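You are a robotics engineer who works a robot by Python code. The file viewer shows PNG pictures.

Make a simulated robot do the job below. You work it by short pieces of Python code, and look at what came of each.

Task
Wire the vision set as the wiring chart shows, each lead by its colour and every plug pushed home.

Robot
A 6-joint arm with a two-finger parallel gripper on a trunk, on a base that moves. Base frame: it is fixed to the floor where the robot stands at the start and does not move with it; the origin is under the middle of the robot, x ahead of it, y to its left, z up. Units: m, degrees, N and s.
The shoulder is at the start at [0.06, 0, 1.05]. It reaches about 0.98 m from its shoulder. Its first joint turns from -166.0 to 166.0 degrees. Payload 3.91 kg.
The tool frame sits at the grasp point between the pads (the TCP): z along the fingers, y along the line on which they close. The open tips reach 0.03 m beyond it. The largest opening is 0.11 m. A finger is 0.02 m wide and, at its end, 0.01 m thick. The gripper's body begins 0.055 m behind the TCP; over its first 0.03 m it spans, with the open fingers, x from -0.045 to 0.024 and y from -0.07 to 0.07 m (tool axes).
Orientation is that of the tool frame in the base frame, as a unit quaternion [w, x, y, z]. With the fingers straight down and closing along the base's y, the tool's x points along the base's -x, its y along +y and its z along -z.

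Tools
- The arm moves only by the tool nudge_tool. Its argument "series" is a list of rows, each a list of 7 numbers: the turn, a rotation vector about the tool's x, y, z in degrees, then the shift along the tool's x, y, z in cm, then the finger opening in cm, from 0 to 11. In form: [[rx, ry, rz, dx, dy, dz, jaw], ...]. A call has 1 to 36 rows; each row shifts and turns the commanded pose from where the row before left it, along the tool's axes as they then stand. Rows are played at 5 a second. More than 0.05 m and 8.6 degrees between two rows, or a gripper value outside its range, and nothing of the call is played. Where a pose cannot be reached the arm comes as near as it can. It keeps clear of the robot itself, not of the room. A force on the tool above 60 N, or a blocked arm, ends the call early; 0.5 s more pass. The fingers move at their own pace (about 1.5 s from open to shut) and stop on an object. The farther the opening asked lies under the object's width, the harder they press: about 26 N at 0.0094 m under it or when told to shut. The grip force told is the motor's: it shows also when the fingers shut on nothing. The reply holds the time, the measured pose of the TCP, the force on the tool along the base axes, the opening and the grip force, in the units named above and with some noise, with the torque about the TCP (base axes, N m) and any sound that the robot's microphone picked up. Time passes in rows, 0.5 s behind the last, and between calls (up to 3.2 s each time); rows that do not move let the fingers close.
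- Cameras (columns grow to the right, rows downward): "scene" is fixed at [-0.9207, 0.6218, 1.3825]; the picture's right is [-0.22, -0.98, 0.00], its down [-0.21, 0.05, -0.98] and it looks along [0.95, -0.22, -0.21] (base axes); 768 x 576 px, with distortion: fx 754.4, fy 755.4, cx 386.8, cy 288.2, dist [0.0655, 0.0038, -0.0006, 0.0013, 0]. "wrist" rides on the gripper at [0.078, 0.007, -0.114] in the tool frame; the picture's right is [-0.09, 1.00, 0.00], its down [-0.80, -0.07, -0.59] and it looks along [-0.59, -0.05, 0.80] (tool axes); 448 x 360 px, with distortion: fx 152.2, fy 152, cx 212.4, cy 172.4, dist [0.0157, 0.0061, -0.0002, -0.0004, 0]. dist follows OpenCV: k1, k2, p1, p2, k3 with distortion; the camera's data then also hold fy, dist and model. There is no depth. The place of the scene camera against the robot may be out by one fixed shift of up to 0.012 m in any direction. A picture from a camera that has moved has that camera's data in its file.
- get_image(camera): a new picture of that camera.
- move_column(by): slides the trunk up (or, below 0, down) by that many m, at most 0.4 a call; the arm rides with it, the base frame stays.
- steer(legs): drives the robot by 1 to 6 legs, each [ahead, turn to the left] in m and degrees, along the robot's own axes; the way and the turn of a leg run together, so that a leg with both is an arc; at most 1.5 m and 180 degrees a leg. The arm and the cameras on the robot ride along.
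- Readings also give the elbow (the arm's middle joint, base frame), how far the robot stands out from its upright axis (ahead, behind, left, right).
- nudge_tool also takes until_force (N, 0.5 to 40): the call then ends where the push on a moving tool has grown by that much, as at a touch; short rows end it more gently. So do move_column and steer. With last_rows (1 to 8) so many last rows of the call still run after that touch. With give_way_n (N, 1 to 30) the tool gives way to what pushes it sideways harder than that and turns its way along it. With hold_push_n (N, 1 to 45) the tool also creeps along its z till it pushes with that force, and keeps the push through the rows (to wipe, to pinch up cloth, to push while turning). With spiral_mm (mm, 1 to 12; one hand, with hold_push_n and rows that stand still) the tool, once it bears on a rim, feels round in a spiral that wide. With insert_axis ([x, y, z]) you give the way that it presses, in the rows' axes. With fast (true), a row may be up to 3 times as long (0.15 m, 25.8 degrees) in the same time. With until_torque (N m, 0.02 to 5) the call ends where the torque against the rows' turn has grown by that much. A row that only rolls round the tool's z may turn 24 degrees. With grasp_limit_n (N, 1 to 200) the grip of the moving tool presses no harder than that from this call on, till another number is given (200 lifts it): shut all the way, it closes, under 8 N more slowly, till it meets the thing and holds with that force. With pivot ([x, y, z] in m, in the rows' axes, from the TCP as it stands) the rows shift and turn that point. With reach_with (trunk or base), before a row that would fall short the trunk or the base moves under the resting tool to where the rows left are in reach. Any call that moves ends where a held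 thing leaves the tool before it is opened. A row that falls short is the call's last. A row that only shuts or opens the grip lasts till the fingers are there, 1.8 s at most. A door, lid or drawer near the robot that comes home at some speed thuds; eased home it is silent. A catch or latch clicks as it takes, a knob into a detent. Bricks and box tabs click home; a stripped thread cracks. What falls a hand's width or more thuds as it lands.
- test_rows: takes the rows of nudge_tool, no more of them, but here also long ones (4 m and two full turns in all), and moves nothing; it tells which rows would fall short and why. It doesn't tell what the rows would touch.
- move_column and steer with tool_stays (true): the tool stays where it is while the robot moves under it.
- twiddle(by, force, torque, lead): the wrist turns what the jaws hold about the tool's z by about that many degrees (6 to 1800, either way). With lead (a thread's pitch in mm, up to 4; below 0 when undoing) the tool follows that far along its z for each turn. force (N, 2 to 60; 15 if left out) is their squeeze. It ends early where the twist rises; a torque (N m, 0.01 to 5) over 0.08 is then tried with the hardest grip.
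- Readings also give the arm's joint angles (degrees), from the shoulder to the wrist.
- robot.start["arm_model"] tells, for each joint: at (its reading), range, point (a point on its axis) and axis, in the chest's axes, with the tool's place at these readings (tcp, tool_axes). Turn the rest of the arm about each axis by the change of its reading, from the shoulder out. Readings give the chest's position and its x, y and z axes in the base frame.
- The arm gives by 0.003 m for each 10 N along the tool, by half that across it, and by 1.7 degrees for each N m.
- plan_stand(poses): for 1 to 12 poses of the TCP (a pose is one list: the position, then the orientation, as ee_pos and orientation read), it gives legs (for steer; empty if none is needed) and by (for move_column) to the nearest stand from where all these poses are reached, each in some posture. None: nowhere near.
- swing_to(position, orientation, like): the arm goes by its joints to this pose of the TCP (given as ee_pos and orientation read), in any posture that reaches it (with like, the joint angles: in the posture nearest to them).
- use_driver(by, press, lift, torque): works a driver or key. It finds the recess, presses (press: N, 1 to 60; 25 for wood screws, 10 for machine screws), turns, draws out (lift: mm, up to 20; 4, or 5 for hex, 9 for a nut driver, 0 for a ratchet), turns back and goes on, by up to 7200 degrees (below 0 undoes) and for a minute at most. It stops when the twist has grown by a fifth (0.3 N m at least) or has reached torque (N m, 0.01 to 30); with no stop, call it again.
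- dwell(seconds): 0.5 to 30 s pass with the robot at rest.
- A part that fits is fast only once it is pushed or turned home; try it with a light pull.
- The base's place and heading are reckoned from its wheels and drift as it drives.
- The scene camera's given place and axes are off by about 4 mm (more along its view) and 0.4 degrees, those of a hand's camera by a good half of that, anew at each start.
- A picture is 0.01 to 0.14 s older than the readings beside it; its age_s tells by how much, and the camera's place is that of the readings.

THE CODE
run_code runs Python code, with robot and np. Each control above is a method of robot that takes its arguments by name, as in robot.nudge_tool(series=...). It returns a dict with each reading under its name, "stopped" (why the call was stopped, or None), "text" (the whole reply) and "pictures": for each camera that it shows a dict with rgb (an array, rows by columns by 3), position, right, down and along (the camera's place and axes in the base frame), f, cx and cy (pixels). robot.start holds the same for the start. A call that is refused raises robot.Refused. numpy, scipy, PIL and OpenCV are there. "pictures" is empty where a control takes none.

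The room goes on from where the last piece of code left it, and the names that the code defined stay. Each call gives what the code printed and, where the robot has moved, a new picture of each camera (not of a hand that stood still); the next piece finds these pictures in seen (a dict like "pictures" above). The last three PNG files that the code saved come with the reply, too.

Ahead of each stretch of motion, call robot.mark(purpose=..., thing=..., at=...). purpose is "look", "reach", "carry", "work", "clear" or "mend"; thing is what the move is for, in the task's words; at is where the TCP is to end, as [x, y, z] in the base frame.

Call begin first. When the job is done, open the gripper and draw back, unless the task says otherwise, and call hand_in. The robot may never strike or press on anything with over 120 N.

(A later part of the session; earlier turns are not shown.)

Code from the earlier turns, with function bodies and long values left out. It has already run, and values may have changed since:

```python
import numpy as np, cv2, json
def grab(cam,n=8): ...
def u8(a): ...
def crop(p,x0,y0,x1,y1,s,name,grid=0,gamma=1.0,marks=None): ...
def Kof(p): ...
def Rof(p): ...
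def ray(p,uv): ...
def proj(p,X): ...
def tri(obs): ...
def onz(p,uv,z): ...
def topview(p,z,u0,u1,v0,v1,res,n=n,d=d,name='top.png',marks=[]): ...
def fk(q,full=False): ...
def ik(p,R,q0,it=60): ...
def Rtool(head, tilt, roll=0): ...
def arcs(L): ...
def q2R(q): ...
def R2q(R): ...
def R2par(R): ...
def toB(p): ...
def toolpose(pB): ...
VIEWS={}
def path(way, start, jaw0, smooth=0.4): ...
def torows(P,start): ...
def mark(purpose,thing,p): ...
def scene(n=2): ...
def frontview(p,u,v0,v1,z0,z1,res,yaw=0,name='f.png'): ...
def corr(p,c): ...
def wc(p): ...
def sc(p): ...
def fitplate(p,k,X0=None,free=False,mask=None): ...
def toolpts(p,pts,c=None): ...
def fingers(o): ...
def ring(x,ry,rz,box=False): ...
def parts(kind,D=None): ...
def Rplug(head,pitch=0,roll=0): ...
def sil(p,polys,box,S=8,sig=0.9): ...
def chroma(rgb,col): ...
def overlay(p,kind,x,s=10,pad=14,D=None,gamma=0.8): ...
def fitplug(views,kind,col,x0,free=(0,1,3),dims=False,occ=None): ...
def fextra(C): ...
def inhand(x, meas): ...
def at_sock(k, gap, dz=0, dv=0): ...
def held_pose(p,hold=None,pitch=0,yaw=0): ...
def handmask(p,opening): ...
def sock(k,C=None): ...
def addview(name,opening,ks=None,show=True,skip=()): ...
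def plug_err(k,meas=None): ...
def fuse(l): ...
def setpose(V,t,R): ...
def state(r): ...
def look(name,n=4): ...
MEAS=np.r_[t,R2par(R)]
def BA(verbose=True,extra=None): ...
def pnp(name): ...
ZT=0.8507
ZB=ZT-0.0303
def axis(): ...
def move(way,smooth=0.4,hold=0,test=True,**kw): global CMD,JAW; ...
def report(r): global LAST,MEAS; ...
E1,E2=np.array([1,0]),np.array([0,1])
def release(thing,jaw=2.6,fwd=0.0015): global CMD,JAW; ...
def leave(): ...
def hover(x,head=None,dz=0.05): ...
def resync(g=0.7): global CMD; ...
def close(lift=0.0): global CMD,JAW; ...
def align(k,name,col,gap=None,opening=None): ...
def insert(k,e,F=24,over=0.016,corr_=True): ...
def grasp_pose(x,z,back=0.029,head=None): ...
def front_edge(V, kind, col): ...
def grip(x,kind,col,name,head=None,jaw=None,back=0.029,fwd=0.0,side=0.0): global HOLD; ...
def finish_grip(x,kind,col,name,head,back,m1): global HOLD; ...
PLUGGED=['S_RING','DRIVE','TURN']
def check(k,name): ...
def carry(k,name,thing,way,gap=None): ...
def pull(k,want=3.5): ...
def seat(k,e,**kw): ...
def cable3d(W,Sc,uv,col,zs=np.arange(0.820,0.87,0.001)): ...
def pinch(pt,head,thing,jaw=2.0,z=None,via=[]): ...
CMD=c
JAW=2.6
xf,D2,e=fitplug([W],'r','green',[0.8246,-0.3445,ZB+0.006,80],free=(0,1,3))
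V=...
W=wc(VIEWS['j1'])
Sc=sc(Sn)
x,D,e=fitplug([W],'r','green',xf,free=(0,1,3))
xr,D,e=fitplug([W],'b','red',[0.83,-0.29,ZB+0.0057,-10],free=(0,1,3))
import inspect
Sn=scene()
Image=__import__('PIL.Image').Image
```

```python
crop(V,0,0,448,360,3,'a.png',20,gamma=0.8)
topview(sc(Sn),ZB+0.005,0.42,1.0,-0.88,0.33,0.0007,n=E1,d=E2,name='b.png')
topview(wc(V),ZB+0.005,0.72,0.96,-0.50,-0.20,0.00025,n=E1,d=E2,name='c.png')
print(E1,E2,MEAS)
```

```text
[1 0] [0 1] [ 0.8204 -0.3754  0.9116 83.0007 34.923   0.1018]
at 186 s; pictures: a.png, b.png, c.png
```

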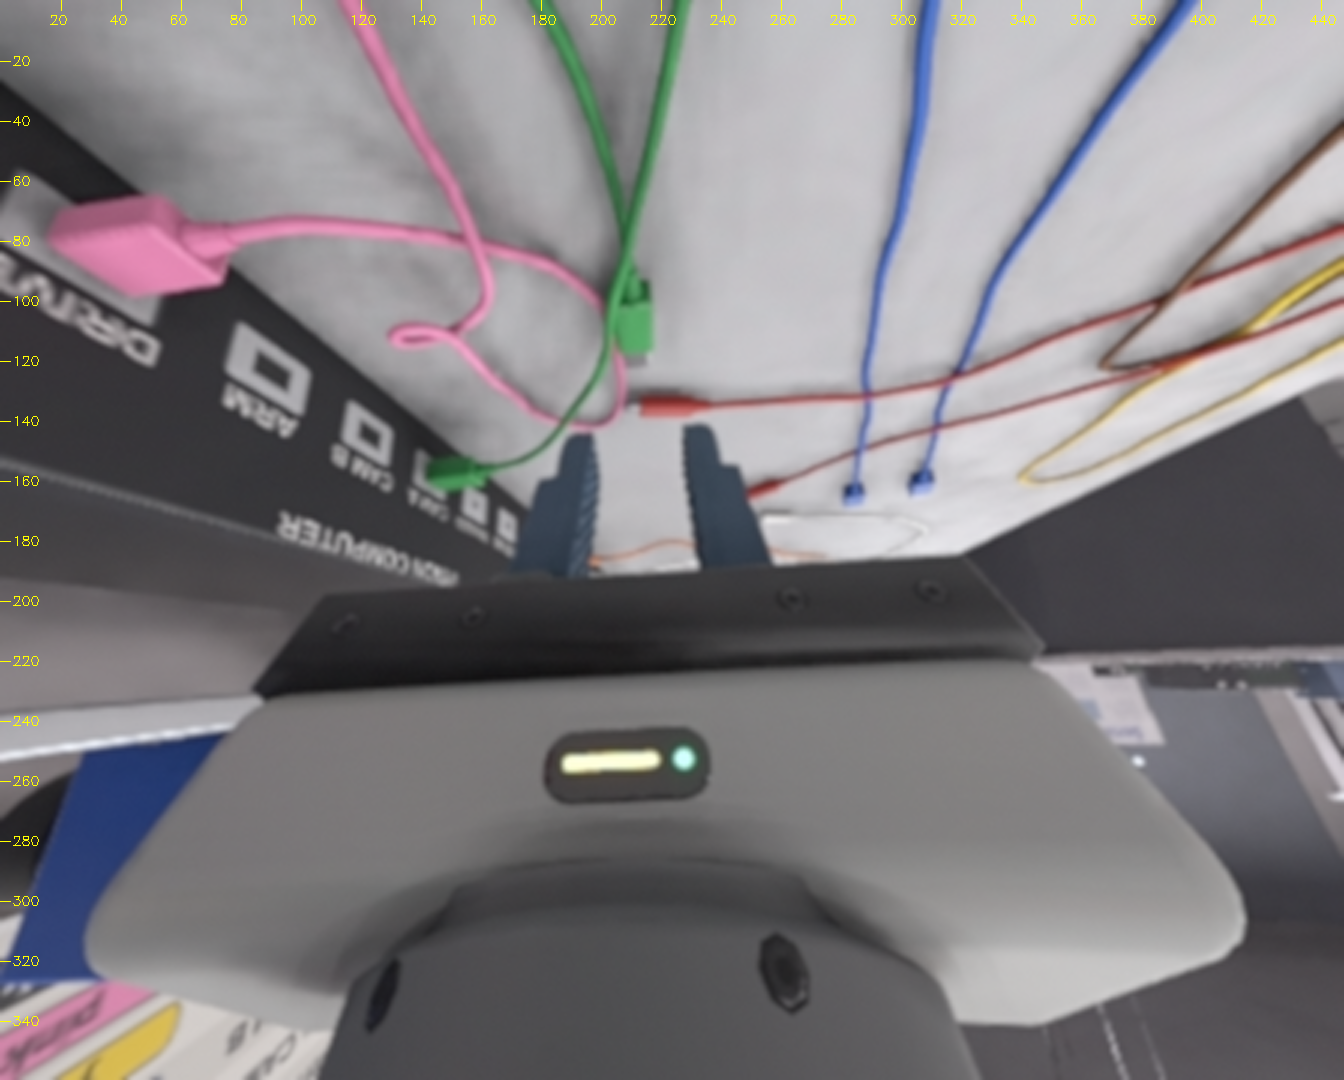

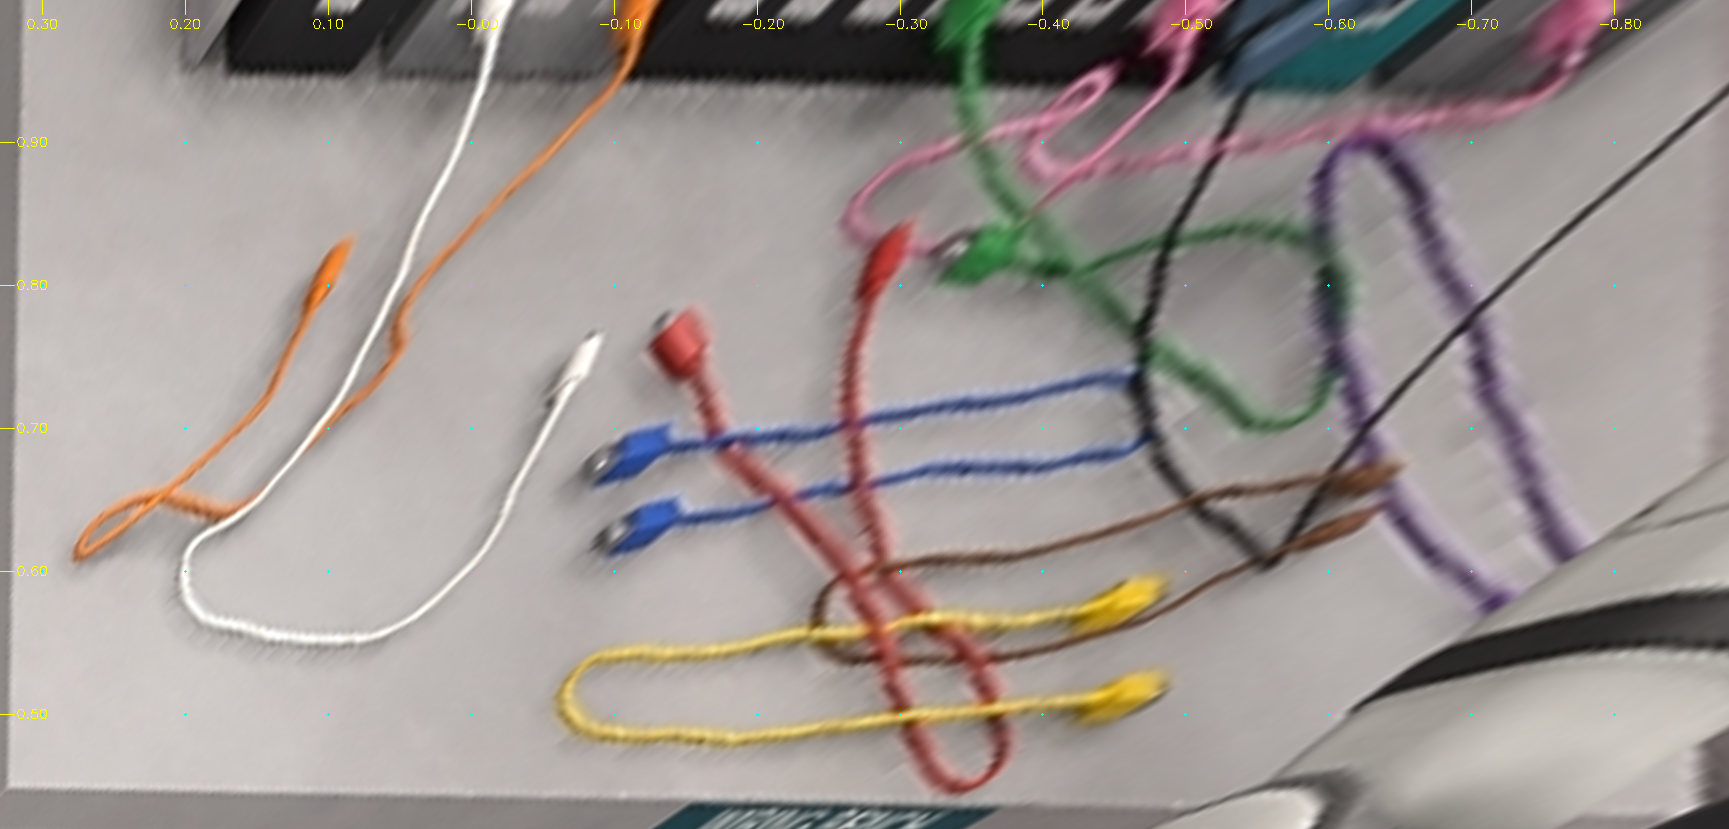

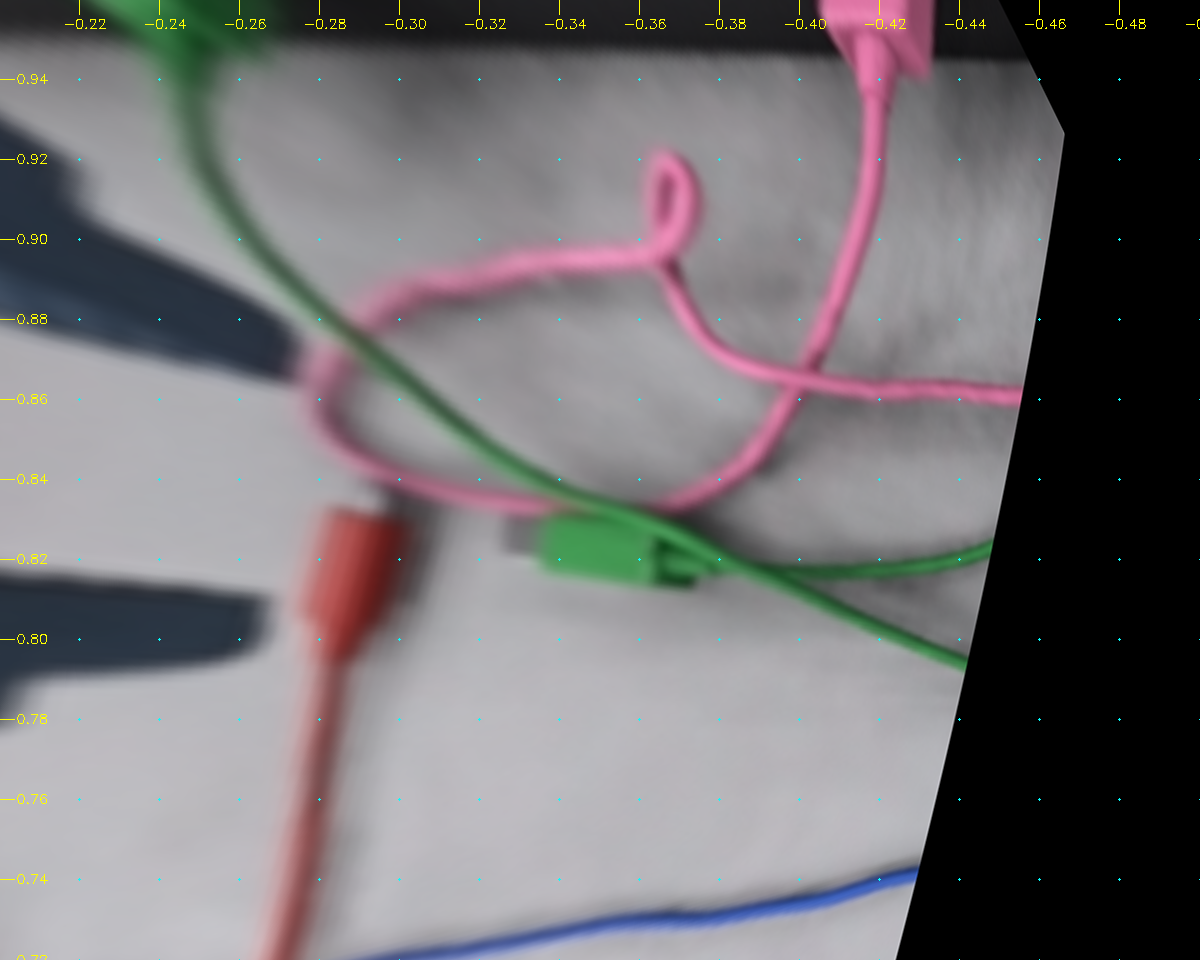

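```python
xg,_,e_=fitplug([wc(VIEWS['k0']),wc(VIEWS['j1'])],'r','green',[0.8237,-0.3440,0.8260,83],free=(0,1,3)); print(xg,e_)
xg=np.array([0.8237,-0.3440,0.8260,83,0,0])
resync(0.85)
g=grasp_pose(xg,ZT+0.0010,0.0295); a=np.radians(g[3]); ef=np.array([np.cos(a),np.sin(a),0,0,0,0]); es=np.array([-np.sin(a),np.cos(a),0,0,0,0])
mark('reach','green plug',g)
p1=g+ef*0.040+es*0.016
r=move([(p1+[0,0,0.025,0,0,0],2.3,0.07),(p1,2.3,0.03)],until_force=6)
V=look('k1'); crop(V,140,70,300,200,7,'a.png',10,gamma=0.7)
```

```text
[ 0.8253 -0.3452  0.826  80.3492  0.      0.    ] 0.09476729895815782
t 189.6 meas [ 0.8093 -0.3298  0.8514 83.0046 34.9038  0.2115] m-c [ 0.2  1.8 -0.3  0.  -0.1  0.2] 
   F [-0.1  0.2  0.1] T [0.02 0.01 0.03] open 0.0231 grip 0.0 q [18.0, 35.9, 0.0, 89.7, 37.5, 67.3, -119.7] cz 0.9008 []
at 190 s; pictures: scene, wrist, a.png
```

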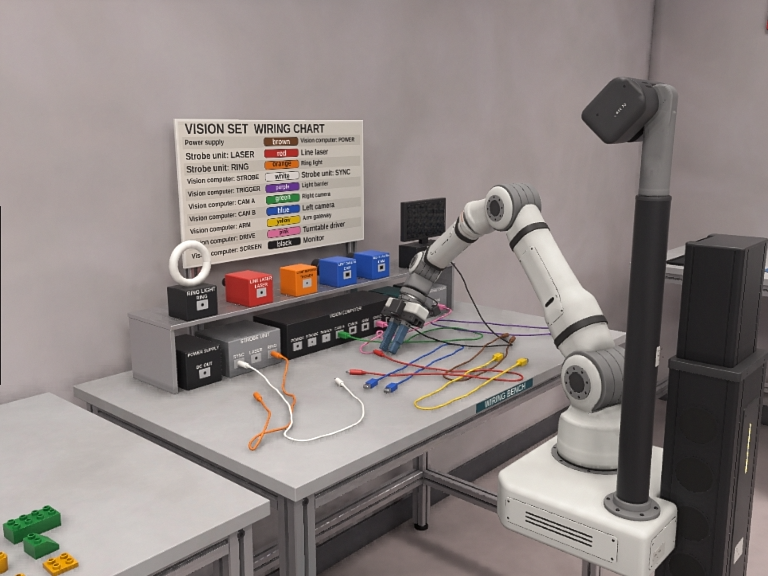

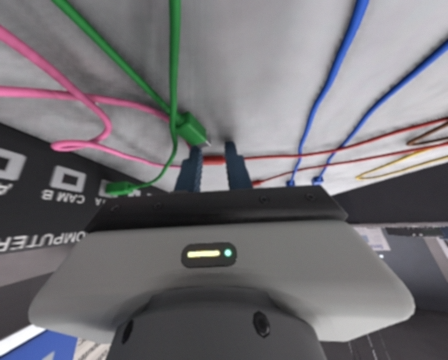

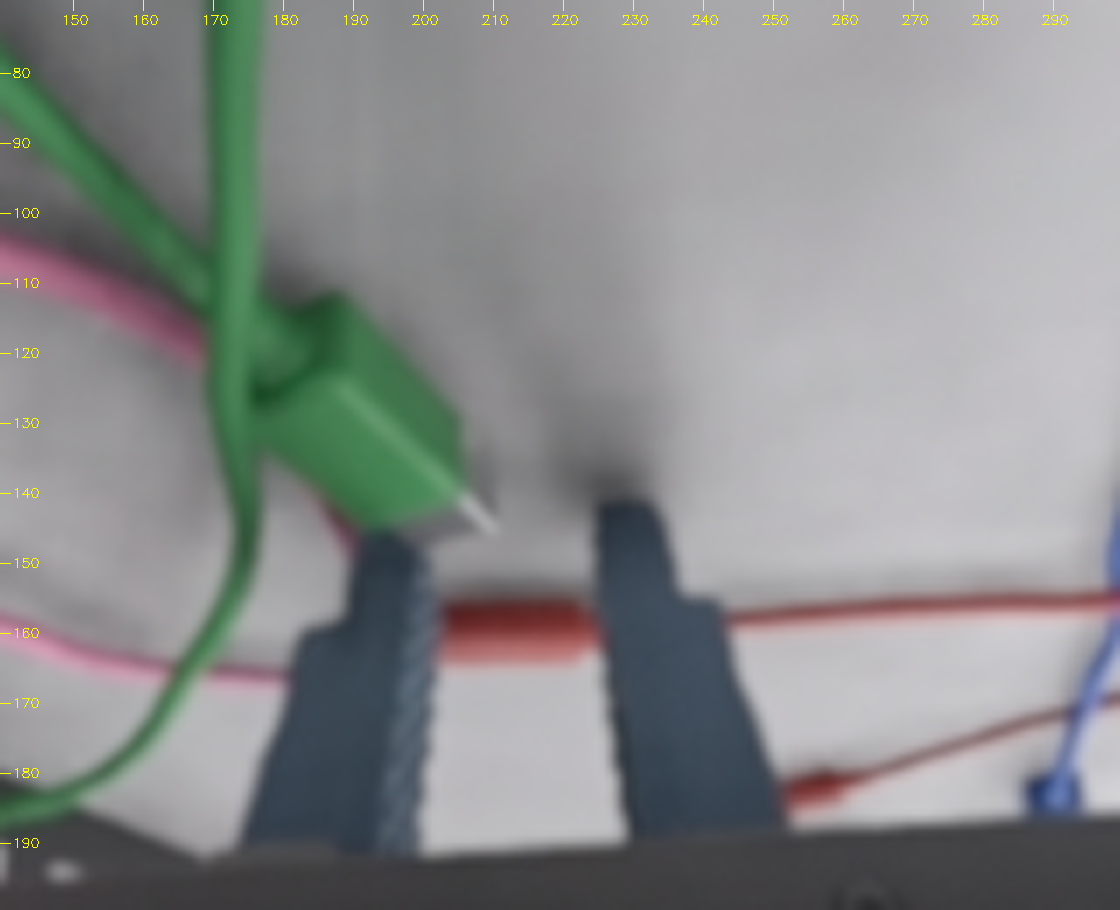

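```python
Sn=scene()
W=wc(V)
for uv in [(188,124),(206,140),(187,111),(205,128),(176,127),(193,144)]:
    print(uv,onz(W,uv,ZB+0.011).round(4),onz(W,uv,ZB).round(4))
x2,_,e_=fitplug([W],'r','green',[0.822,-0.345,0.8260,100],free=(0,1,3)); print(x2,e_)
Image.fromarray(np.hstack([overlay(W,'r',x2),overlay(sc(Sn),'r',x2)])).save('a.png')
topview(W,ZB+0.005,0.78,0.90,-0.42,-0.27,0.00015,n=E1,d=E2,name='c.png')
```

```text
(188, 124) [ 0.8187 -0.3693  0.8314] [ 0.8237 -0.3552  0.8204]
(206, 140) [ 0.8114 -0.3446  0.8314] [ 0.8152 -0.3266  0.8204]
(187, 111) [ 0.8149 -0.3819  0.8314] [ 0.8193 -0.3698  0.8204]
(205, 128) [ 0.8082 -0.3615  0.8314] [ 0.8115 -0.3462  0.8204]
(176, 127) [ 0.8282 -0.3682  0.8314] [ 0.8348 -0.354   0.8204]
(193, 144) [ 0.8241 -0.3412  0.8314] [ 0.83   -0.3226  0.8204]
[  0.8196  -0.3438   0.826  103.3813   0.       0.    ] 0.10543024348668695
at 190 s; pictures: a.png, c.png
```

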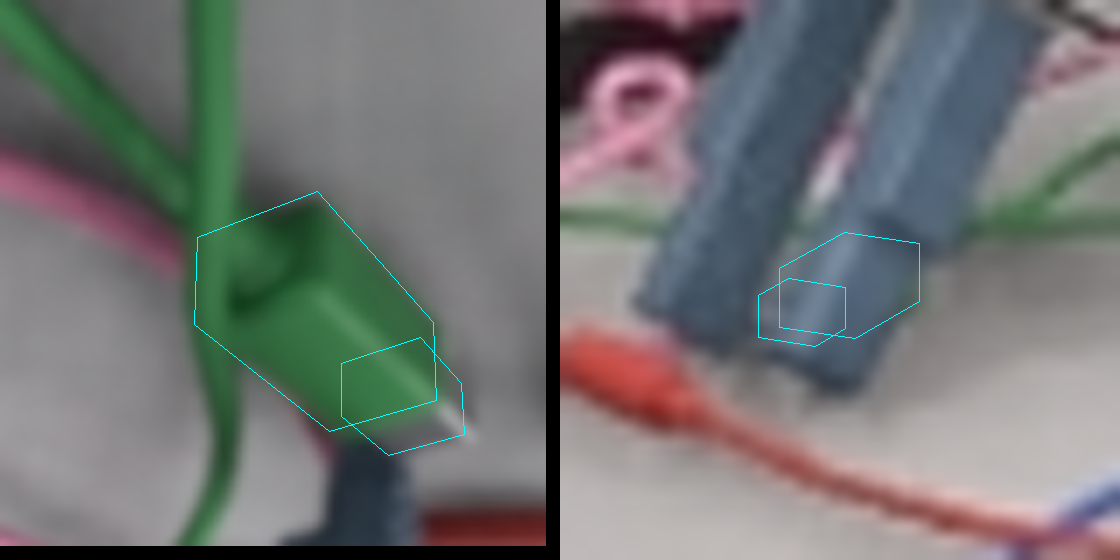

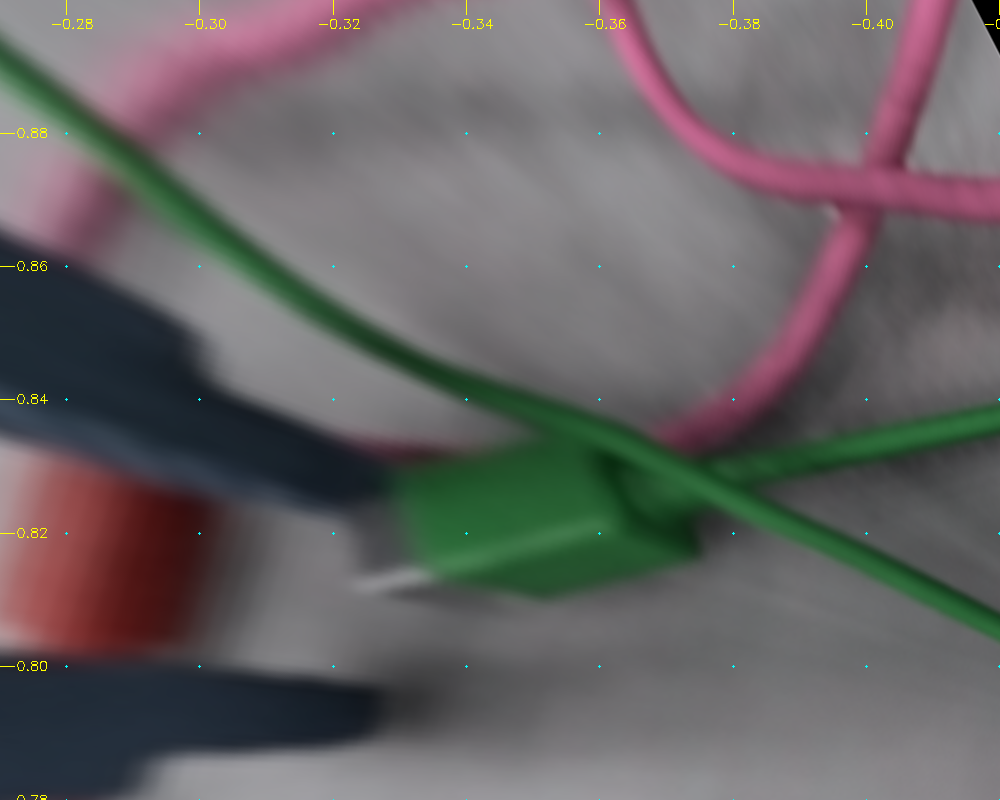

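```python
xg=np.array([0.8190,-0.3430,0.8260,105,0,0])
g=grasp_pose(xg,ZT+0.0010,0.0295); a=np.radians(g[3]); ef=np.array([np.cos(a),np.sin(a),0,0,0,0]); es=np.array([-np.sin(a),np.cos(a),0,0,0,0])
print(g,CMD,g+ef*0.036)
mark('reach','green plug',g)
r=move([(g+ef*0.036-es*0.001,2.3,0.03),(g,2.3,0.03)],smooth=0.3,until_force=6); m1=MEAS.copy()
V=look('k2'); crop(V,140,70,300,200,7,'a.png',10,gamma=0.7)
```

```text
[  0.8266  -0.3715   0.8517 105.      35.       0.    ] [ 0.8091 -0.3316  0.8517 83.     35.      0.    ] [  0.8173  -0.3367   0.8517 105.      35.       0.    ]
t 192.4 meas [  0.8264  -0.37     0.8513 104.9659  34.9444   0.2025] m-c [-0.2  1.5 -0.4 -0.  -0.1  0.2] 
   F [-0.4  1.4  0.9] T [0.03 0.01 0.01] open 0.0233 grip 0.0 q [19.4, 45.5, 0.0, 71.6, 28.3, 85.2, -132.3] cz 0.9008 []
at 193 s; pictures: scene, wrist, a.png
```

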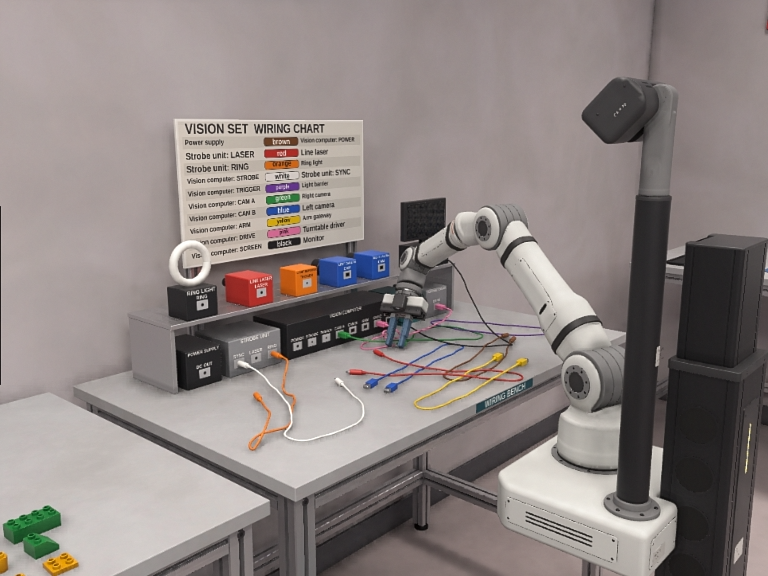

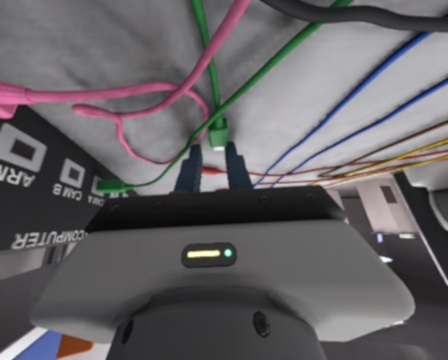

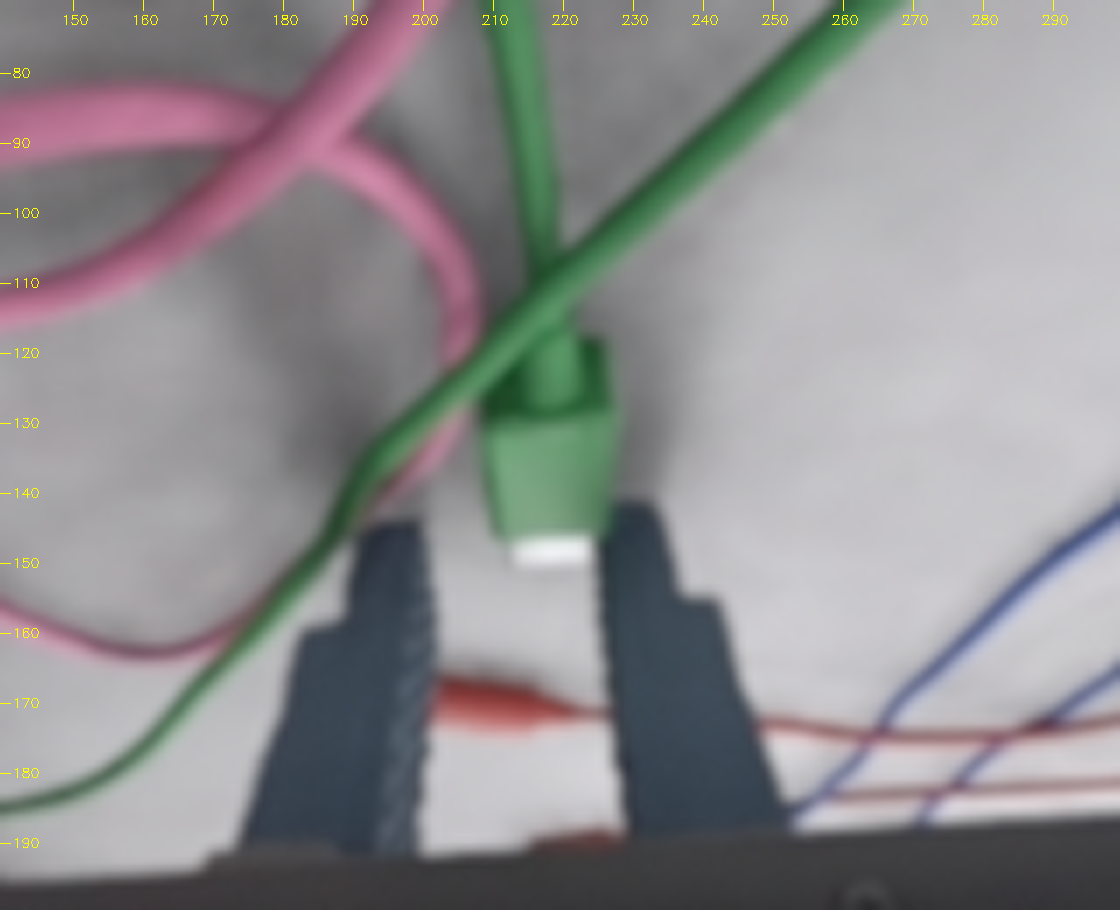

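```python
W=wc(V)
for uv in [(208.5,130),(227.5,128.5),(210.5,146.5),(226.5,146),(226,118),(213,150),(224,150)]:
    print(uv,onz(W,uv,ZB+0.011).round(4),onz(W,uv,ZB).round(4))
x2,_,e_=fitplug([W],'r','green',[0.819,-0.365,0.8260,105],free=(0,1,3)); print(x2,e_)
Sn=scene()
Image.fromarray(np.hstack([overlay(W,'r',x2),overlay(sc(Sn),'r',x2)])).save('a.png')
a=np.radians(MEAS[3]); d_=x2[:2]-MEAS[:2]; print('ahead',d_@[np.cos(a),np.sin(a)],'left',d_@[-np.sin(a),np.cos(a)])
topview(W,ZB+0.003,0.78,0.90,-0.45,-0.30,0.00015,n=E1,d=E2,name='c.png')
```

```text
(208.5, 130) [ 0.8341 -0.3976  0.8314] [ 0.831  -0.3818  0.8204]
(227.5, 128.5) [ 0.82   -0.4012  0.8314] [ 0.8146 -0.3859  0.8204]
(210.5, 146.5) [ 0.8279 -0.372   0.8314] [ 0.8238 -0.352   0.8204]
(226.5, 146) [ 0.8131 -0.3743  0.8314] [ 0.8066 -0.3547  0.8204]
(226, 118) [ 0.8245 -0.4128  0.8314] [ 0.8198 -0.3994  0.8204]
(213, 150) [ 0.8242 -0.3652  0.8314] [ 0.8195 -0.3442  0.8204]
(224, 150) [ 0.8134 -0.3662  0.8314] [ 0.8068 -0.3453  0.8204]
[  0.8214  -0.3747   0.826  103.1318   0.       0.    ] 0.09099125697263981
ahead -0.003315755583754308 left 0.006043993247086146
at 193 s; pictures: a.png, c.png
```

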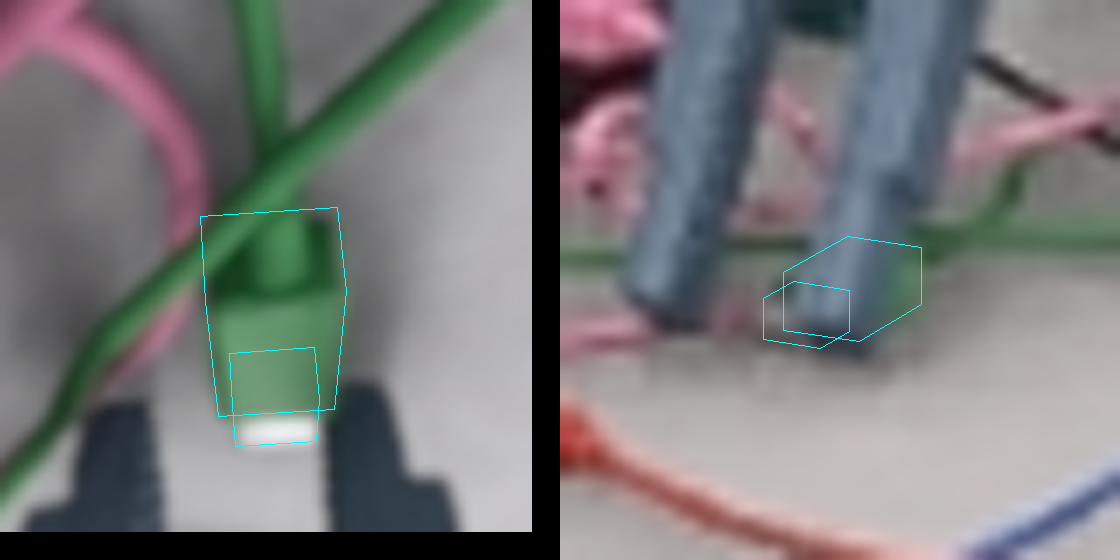

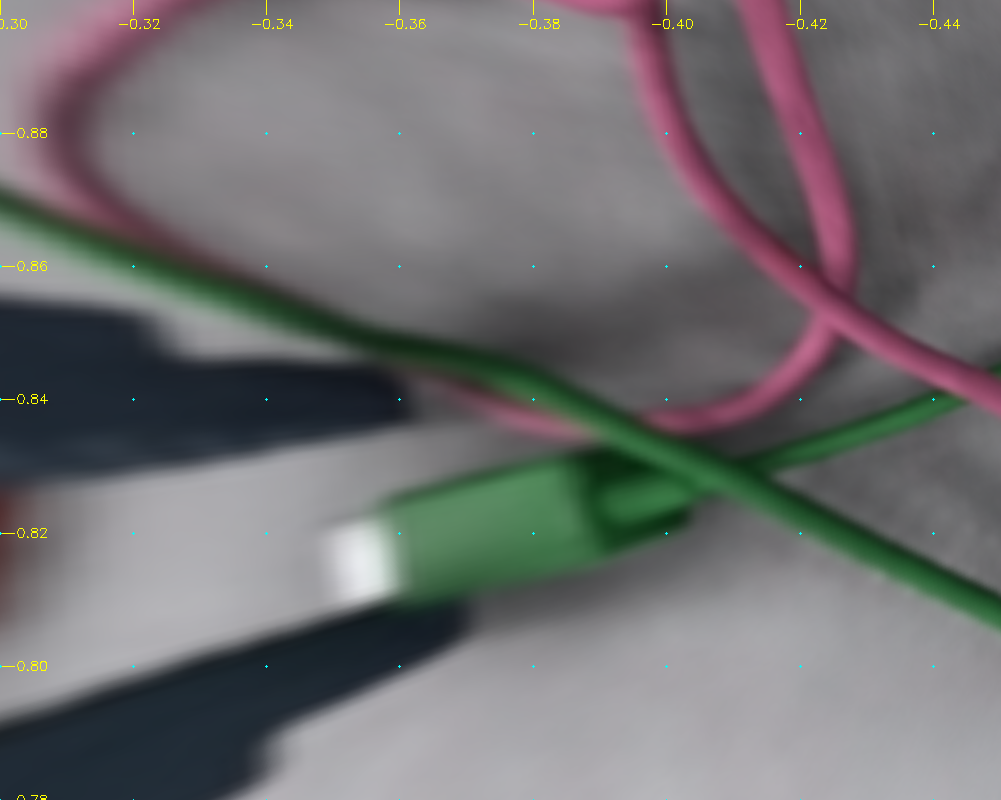

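```python
xg=np.array([0.8210,-0.3737,0.8260,104,0,0])
g=grasp_pose(xg,ZT+0.0010,0.0295); a=np.radians(g[3]); ef=np.array([np.cos(a),np.sin(a),0,0,0,0]); es=np.array([-np.sin(a),np.cos(a),0,0,0,0])
g=g-es*0.003-ef*0.001
mark('reach','green plug',g)
r=move([(CMD+es*0.003+ef*0.001,4.0,0.006),(g,4.0,0.03)],smooth=0.1,until_force=6); m1=MEAS.copy()
V=look('k3'); crop(V,140,70,300,200,7,'a.png',10,gamma=0.7)
W=wc(V); x2,_,e_=fitplug([W],'r','green',xg[:4],free=(0,1,3)); print(x2,e_)
a=np.radians(MEAS[3]); d_=x2[:2]-MEAS[:2]; print('ahead',d_@[np.cos(a),np.sin(a)],'left',d_@[-np.sin(a),np.cos(a)])
```

```text
t 195.9 meas [  0.8306  -0.4008   0.8511 104.0187  35.0938  -0.036 ] m-c [-0.7  1.8 -0.6  0.   0.1 -0. ] 
   F [0.2 0.2 0.2] T [-0.01 -0.01  0.03] open 0.0399 grip 0.2 q [21.9, 47.5, 0.0, 67.9, 27.9, 87.3, -132.9] cz 0.9008 []
[  0.8145  -0.3852   0.826  111.8723   0.       0.    ] 0.07790165126618077
ahead 0.019014774695266773 left 0.011861403602938103
at 196 s; pictures: scene, wrist, a.png
```

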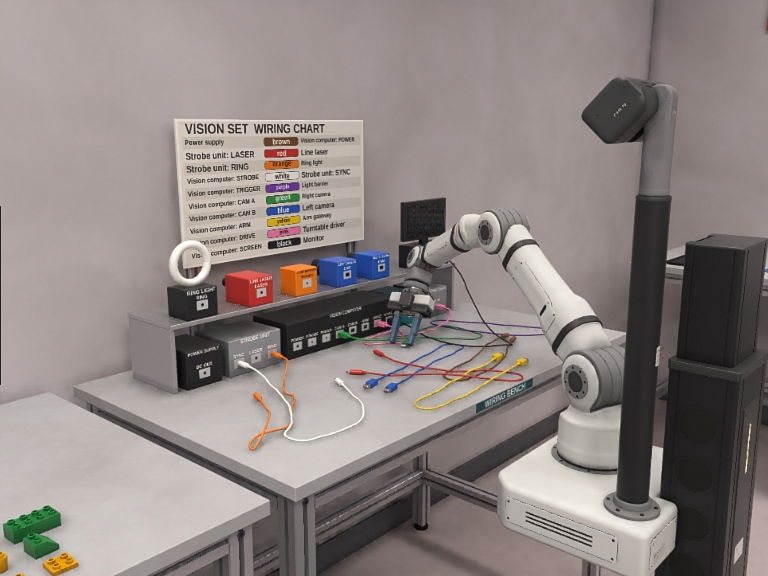

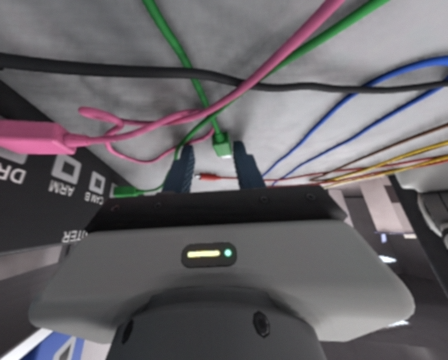

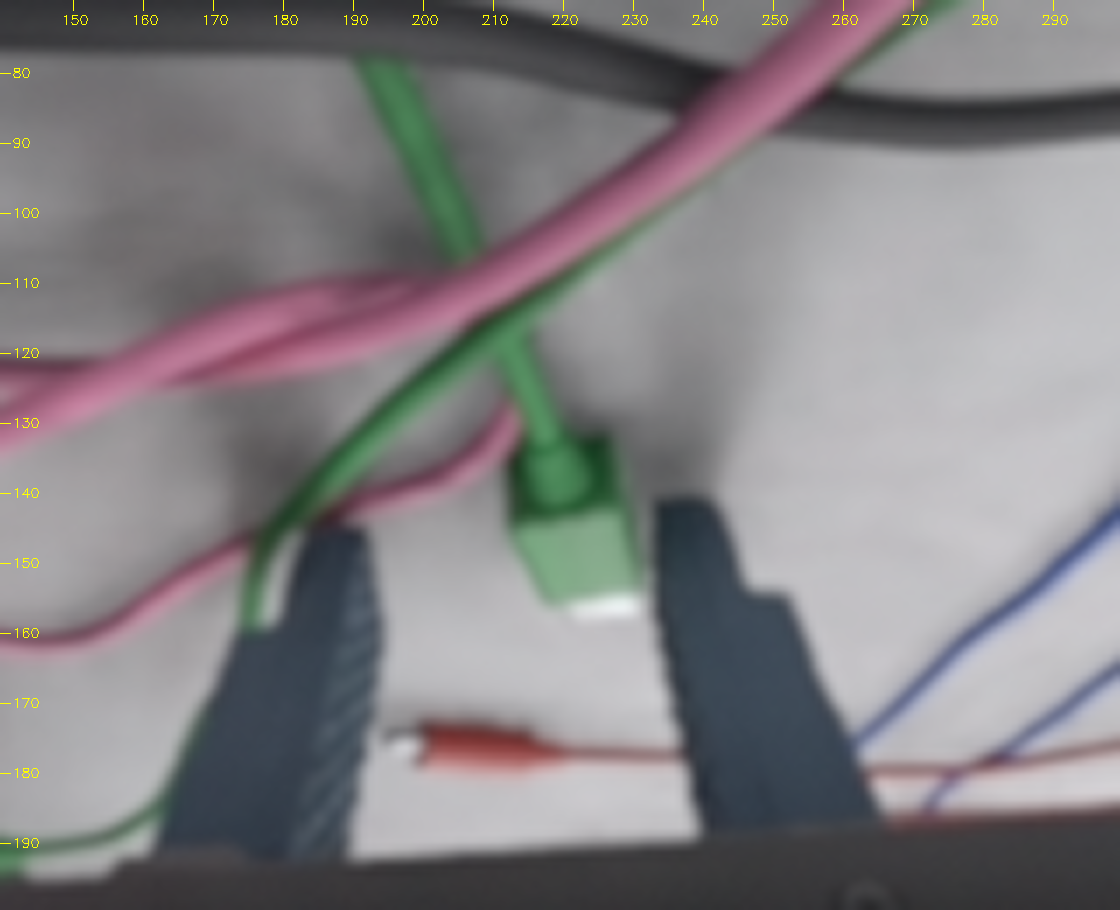

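```python
xg=np.array([0.8140,-0.3850,0.8260,111,0,0])
g=grasp_pose(xg,ZT+0.0012,0.031); a=np.radians(g[3]); ef=np.array([np.cos(a),np.sin(a),0,0,0,0]); es=np.array([-np.sin(a),np.cos(a),0,0,0,0])
g=g-es*0.002+[0.0007,-0.0015,0,0,0,0]
mark('reach','green plug',g)
r=move([(g,3.4,0.02)],smooth=0.1,until_force=6); m1=MEAS.copy()
V=look('k4'); crop(V,140,70,300,200,7,'a.png',10,gamma=0.7)
W=wc(V); x2,_,e_=fitplug([W],'r','green',xg[:4],free=(0,1,3)); print(x2,e_)
a=np.radians(MEAS[3]); d_=x2[:2]-MEAS[:2]; print('ahead',d_@[np.cos(a),np.sin(a)],'left',d_@[-np.sin(a),np.cos(a)])
```

```text
t 197.2 meas [  0.8276  -0.4138   0.8515 111.0098  35.2003  -0.2124] m-c [-0.1  0.9 -0.4  0.   0.2 -0.2] 
   F [0.2 1.  1.7] T [ 0.04 -0.01  0.05] open 0.0349 grip 0.5 q [22.3, 49.6, 0.0, 63.8, 25.0, 92.0, -138.1] cz 0.9008 []
[  0.8103  -0.3919   0.826  116.2466   0.       0.    ] 0.10269423670855014
ahead 0.026645346998731945 left 0.008221055531851859
at 197 s; pictures: scene, wrist, a.png
```

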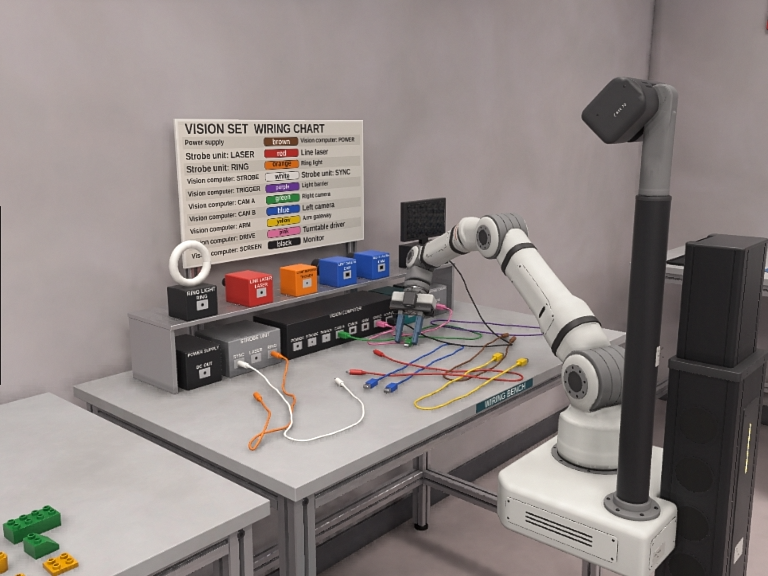

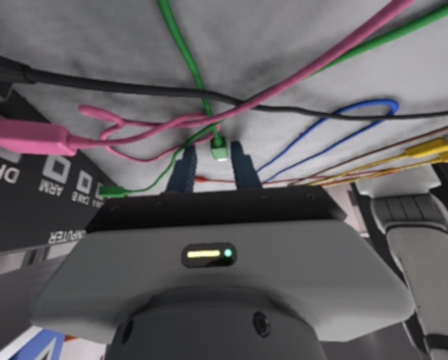

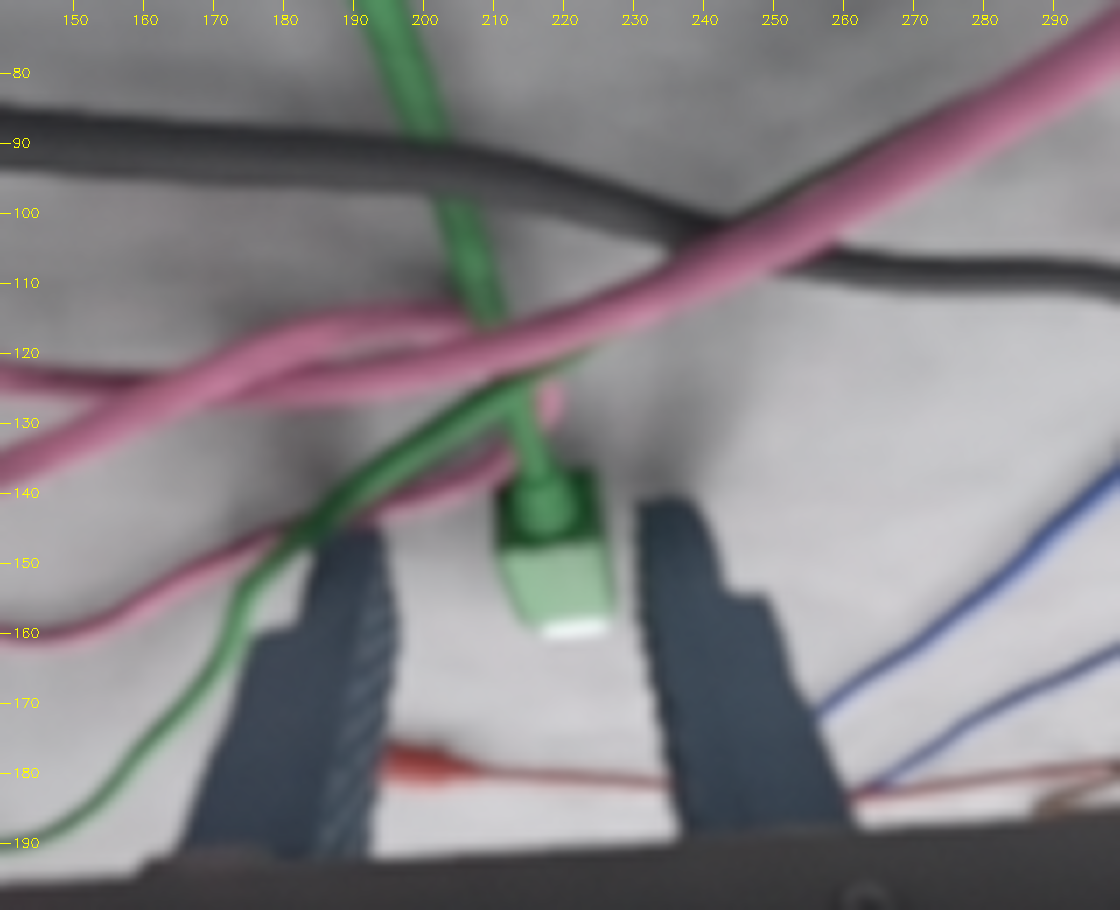

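```python
a=np.radians(CMD[3]); ef=np.array([np.cos(a),np.sin(a),0,0,0,0]); es=np.array([-np.sin(a),np.cos(a),0,0,0,0])
g=CMD-ef*0.0035+es*0.002
r=robot.nudge_tool(series=torows([np.r_[g,3.0],np.r_[g,0]],CMD)); CMD=g; JAW=0; report(r)
V=look('k5'); W=wc(V); x2,_,e_=fitplug([W],'r','green',[0.815,-0.388,0.826,111],free=(0,1,3)); print(x2,e_)
HOLD=inhand(x2,MEAS); print(HOLD)
Sn=scene(); Image.fromarray(np.hstack([overlay(wc(V),'r',held_pose(V)),overlay(sc(Sn),'r',held_pose(V)),crop(V,152,80,272,200,4.67,None,gamma=0.7)[:560]])).save('a.png')
crop(Sn,330,280,560,400,6,'b.png',10,gamma=0.8)
```

```text
t 198.6 meas [  0.8275  -0.4181   0.8508 110.9509  35.2922  -0.1963] m-c [ 0.4  0.6 -1.1 -0.   0.3 -0.2] 
   F [-0.2 -0.5  0.3] T [ 0.02  0.05 -0.03] open 0.0146 grip 25.5 q [22.7, 49.9, 0.0, 63.4, 24.9, 92.3, -138.3] cz 0.9008 []
[  0.8171  -0.3931   0.826  112.587    0.       0.    ] 0.07876062171751397
[0.0271 0.0248]
at 199 s; pictures: scene, wrist, a.png, b.png
```

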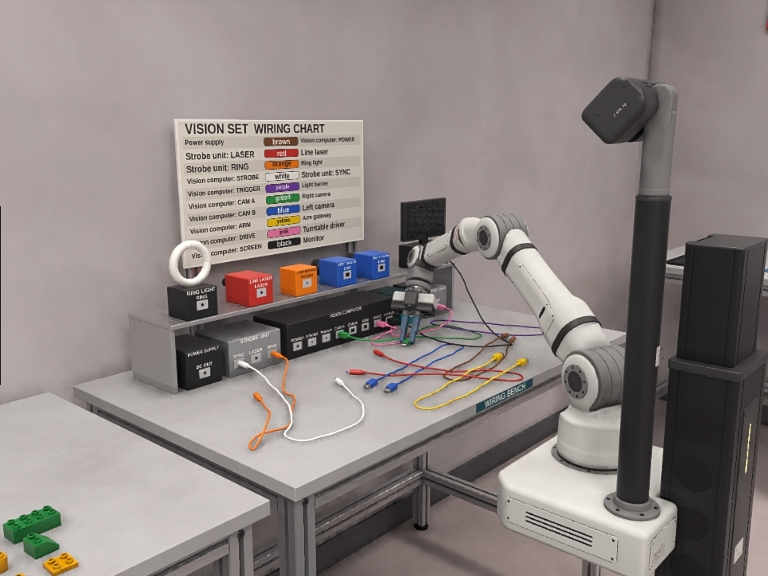

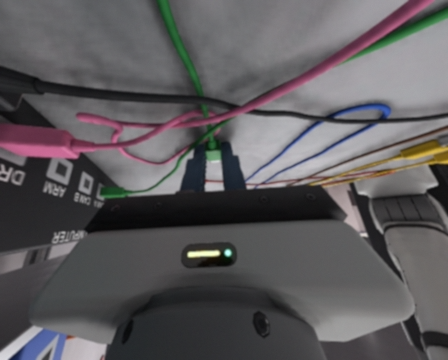

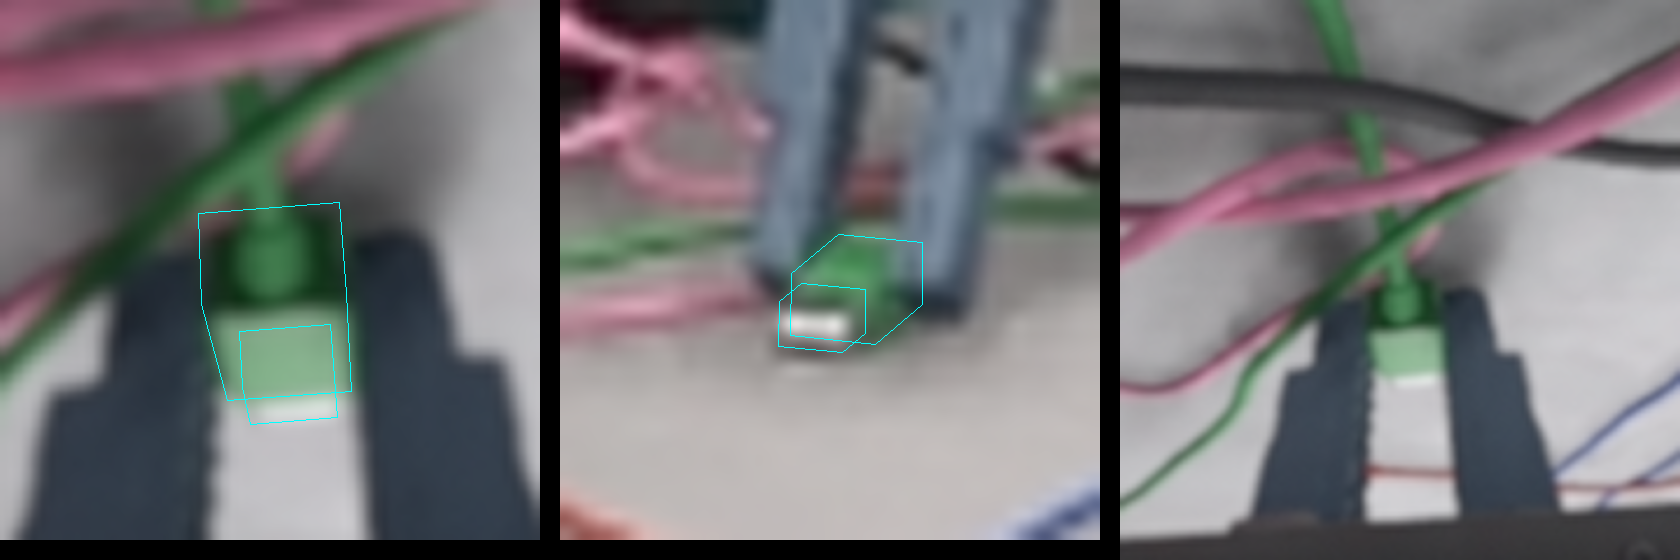

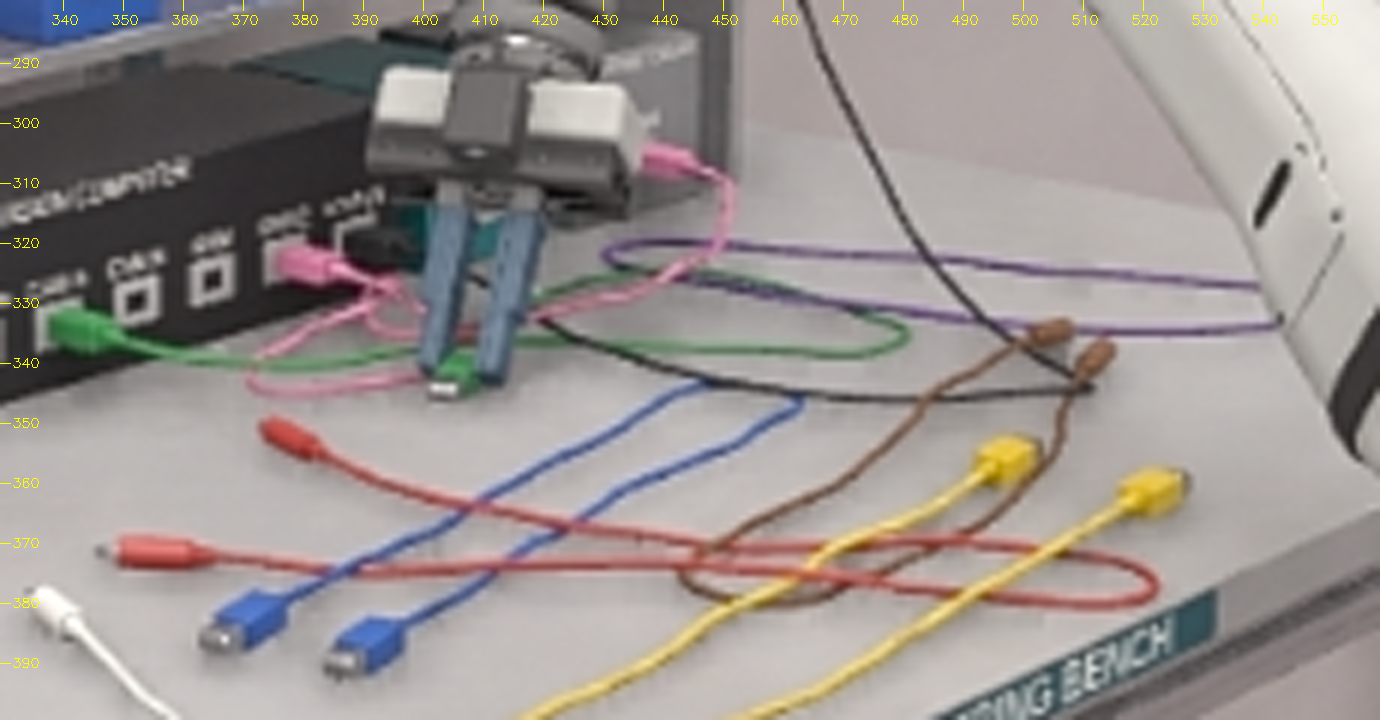

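```python
HOLD=np.array([0.0273,0.0250])
mark('carry','green plug',at_sock('RCAM',0.017))
r=move([(np.array([0.815,-0.392,0.868,108,35,0]),0,0.05),(np.array([0.785,-0.365,0.91,80,35,0]),0,0.08),(np.array([0.785,-0.40,0.975,30,35,0]),0,0.09)])
V=look('k6'); Sn=scene(); crop(Sn,330,240,560,400,6,'b.png',10,gamma=0.8); crop(V,0,0,448,220,3,'a.png',20,gamma=0.8)
```

```text
t 202.3 meas [ 0.7849 -0.3982  0.9739 29.939  35.2862 -0.2008] m-c [-0.1  1.8 -1.1 -0.1  0.3 -0.2] 
   F [-0.8 -0.2  0.1] T [-0.01 -0.01  0.01] open 0.0147 grip 25.9 q [23.3, 14.9, 0.0, 102.5, 39.2, 46.8, -76.7] cz 0.9008 []
at 202 s; pictures: scene, wrist, b.png, a.png
```

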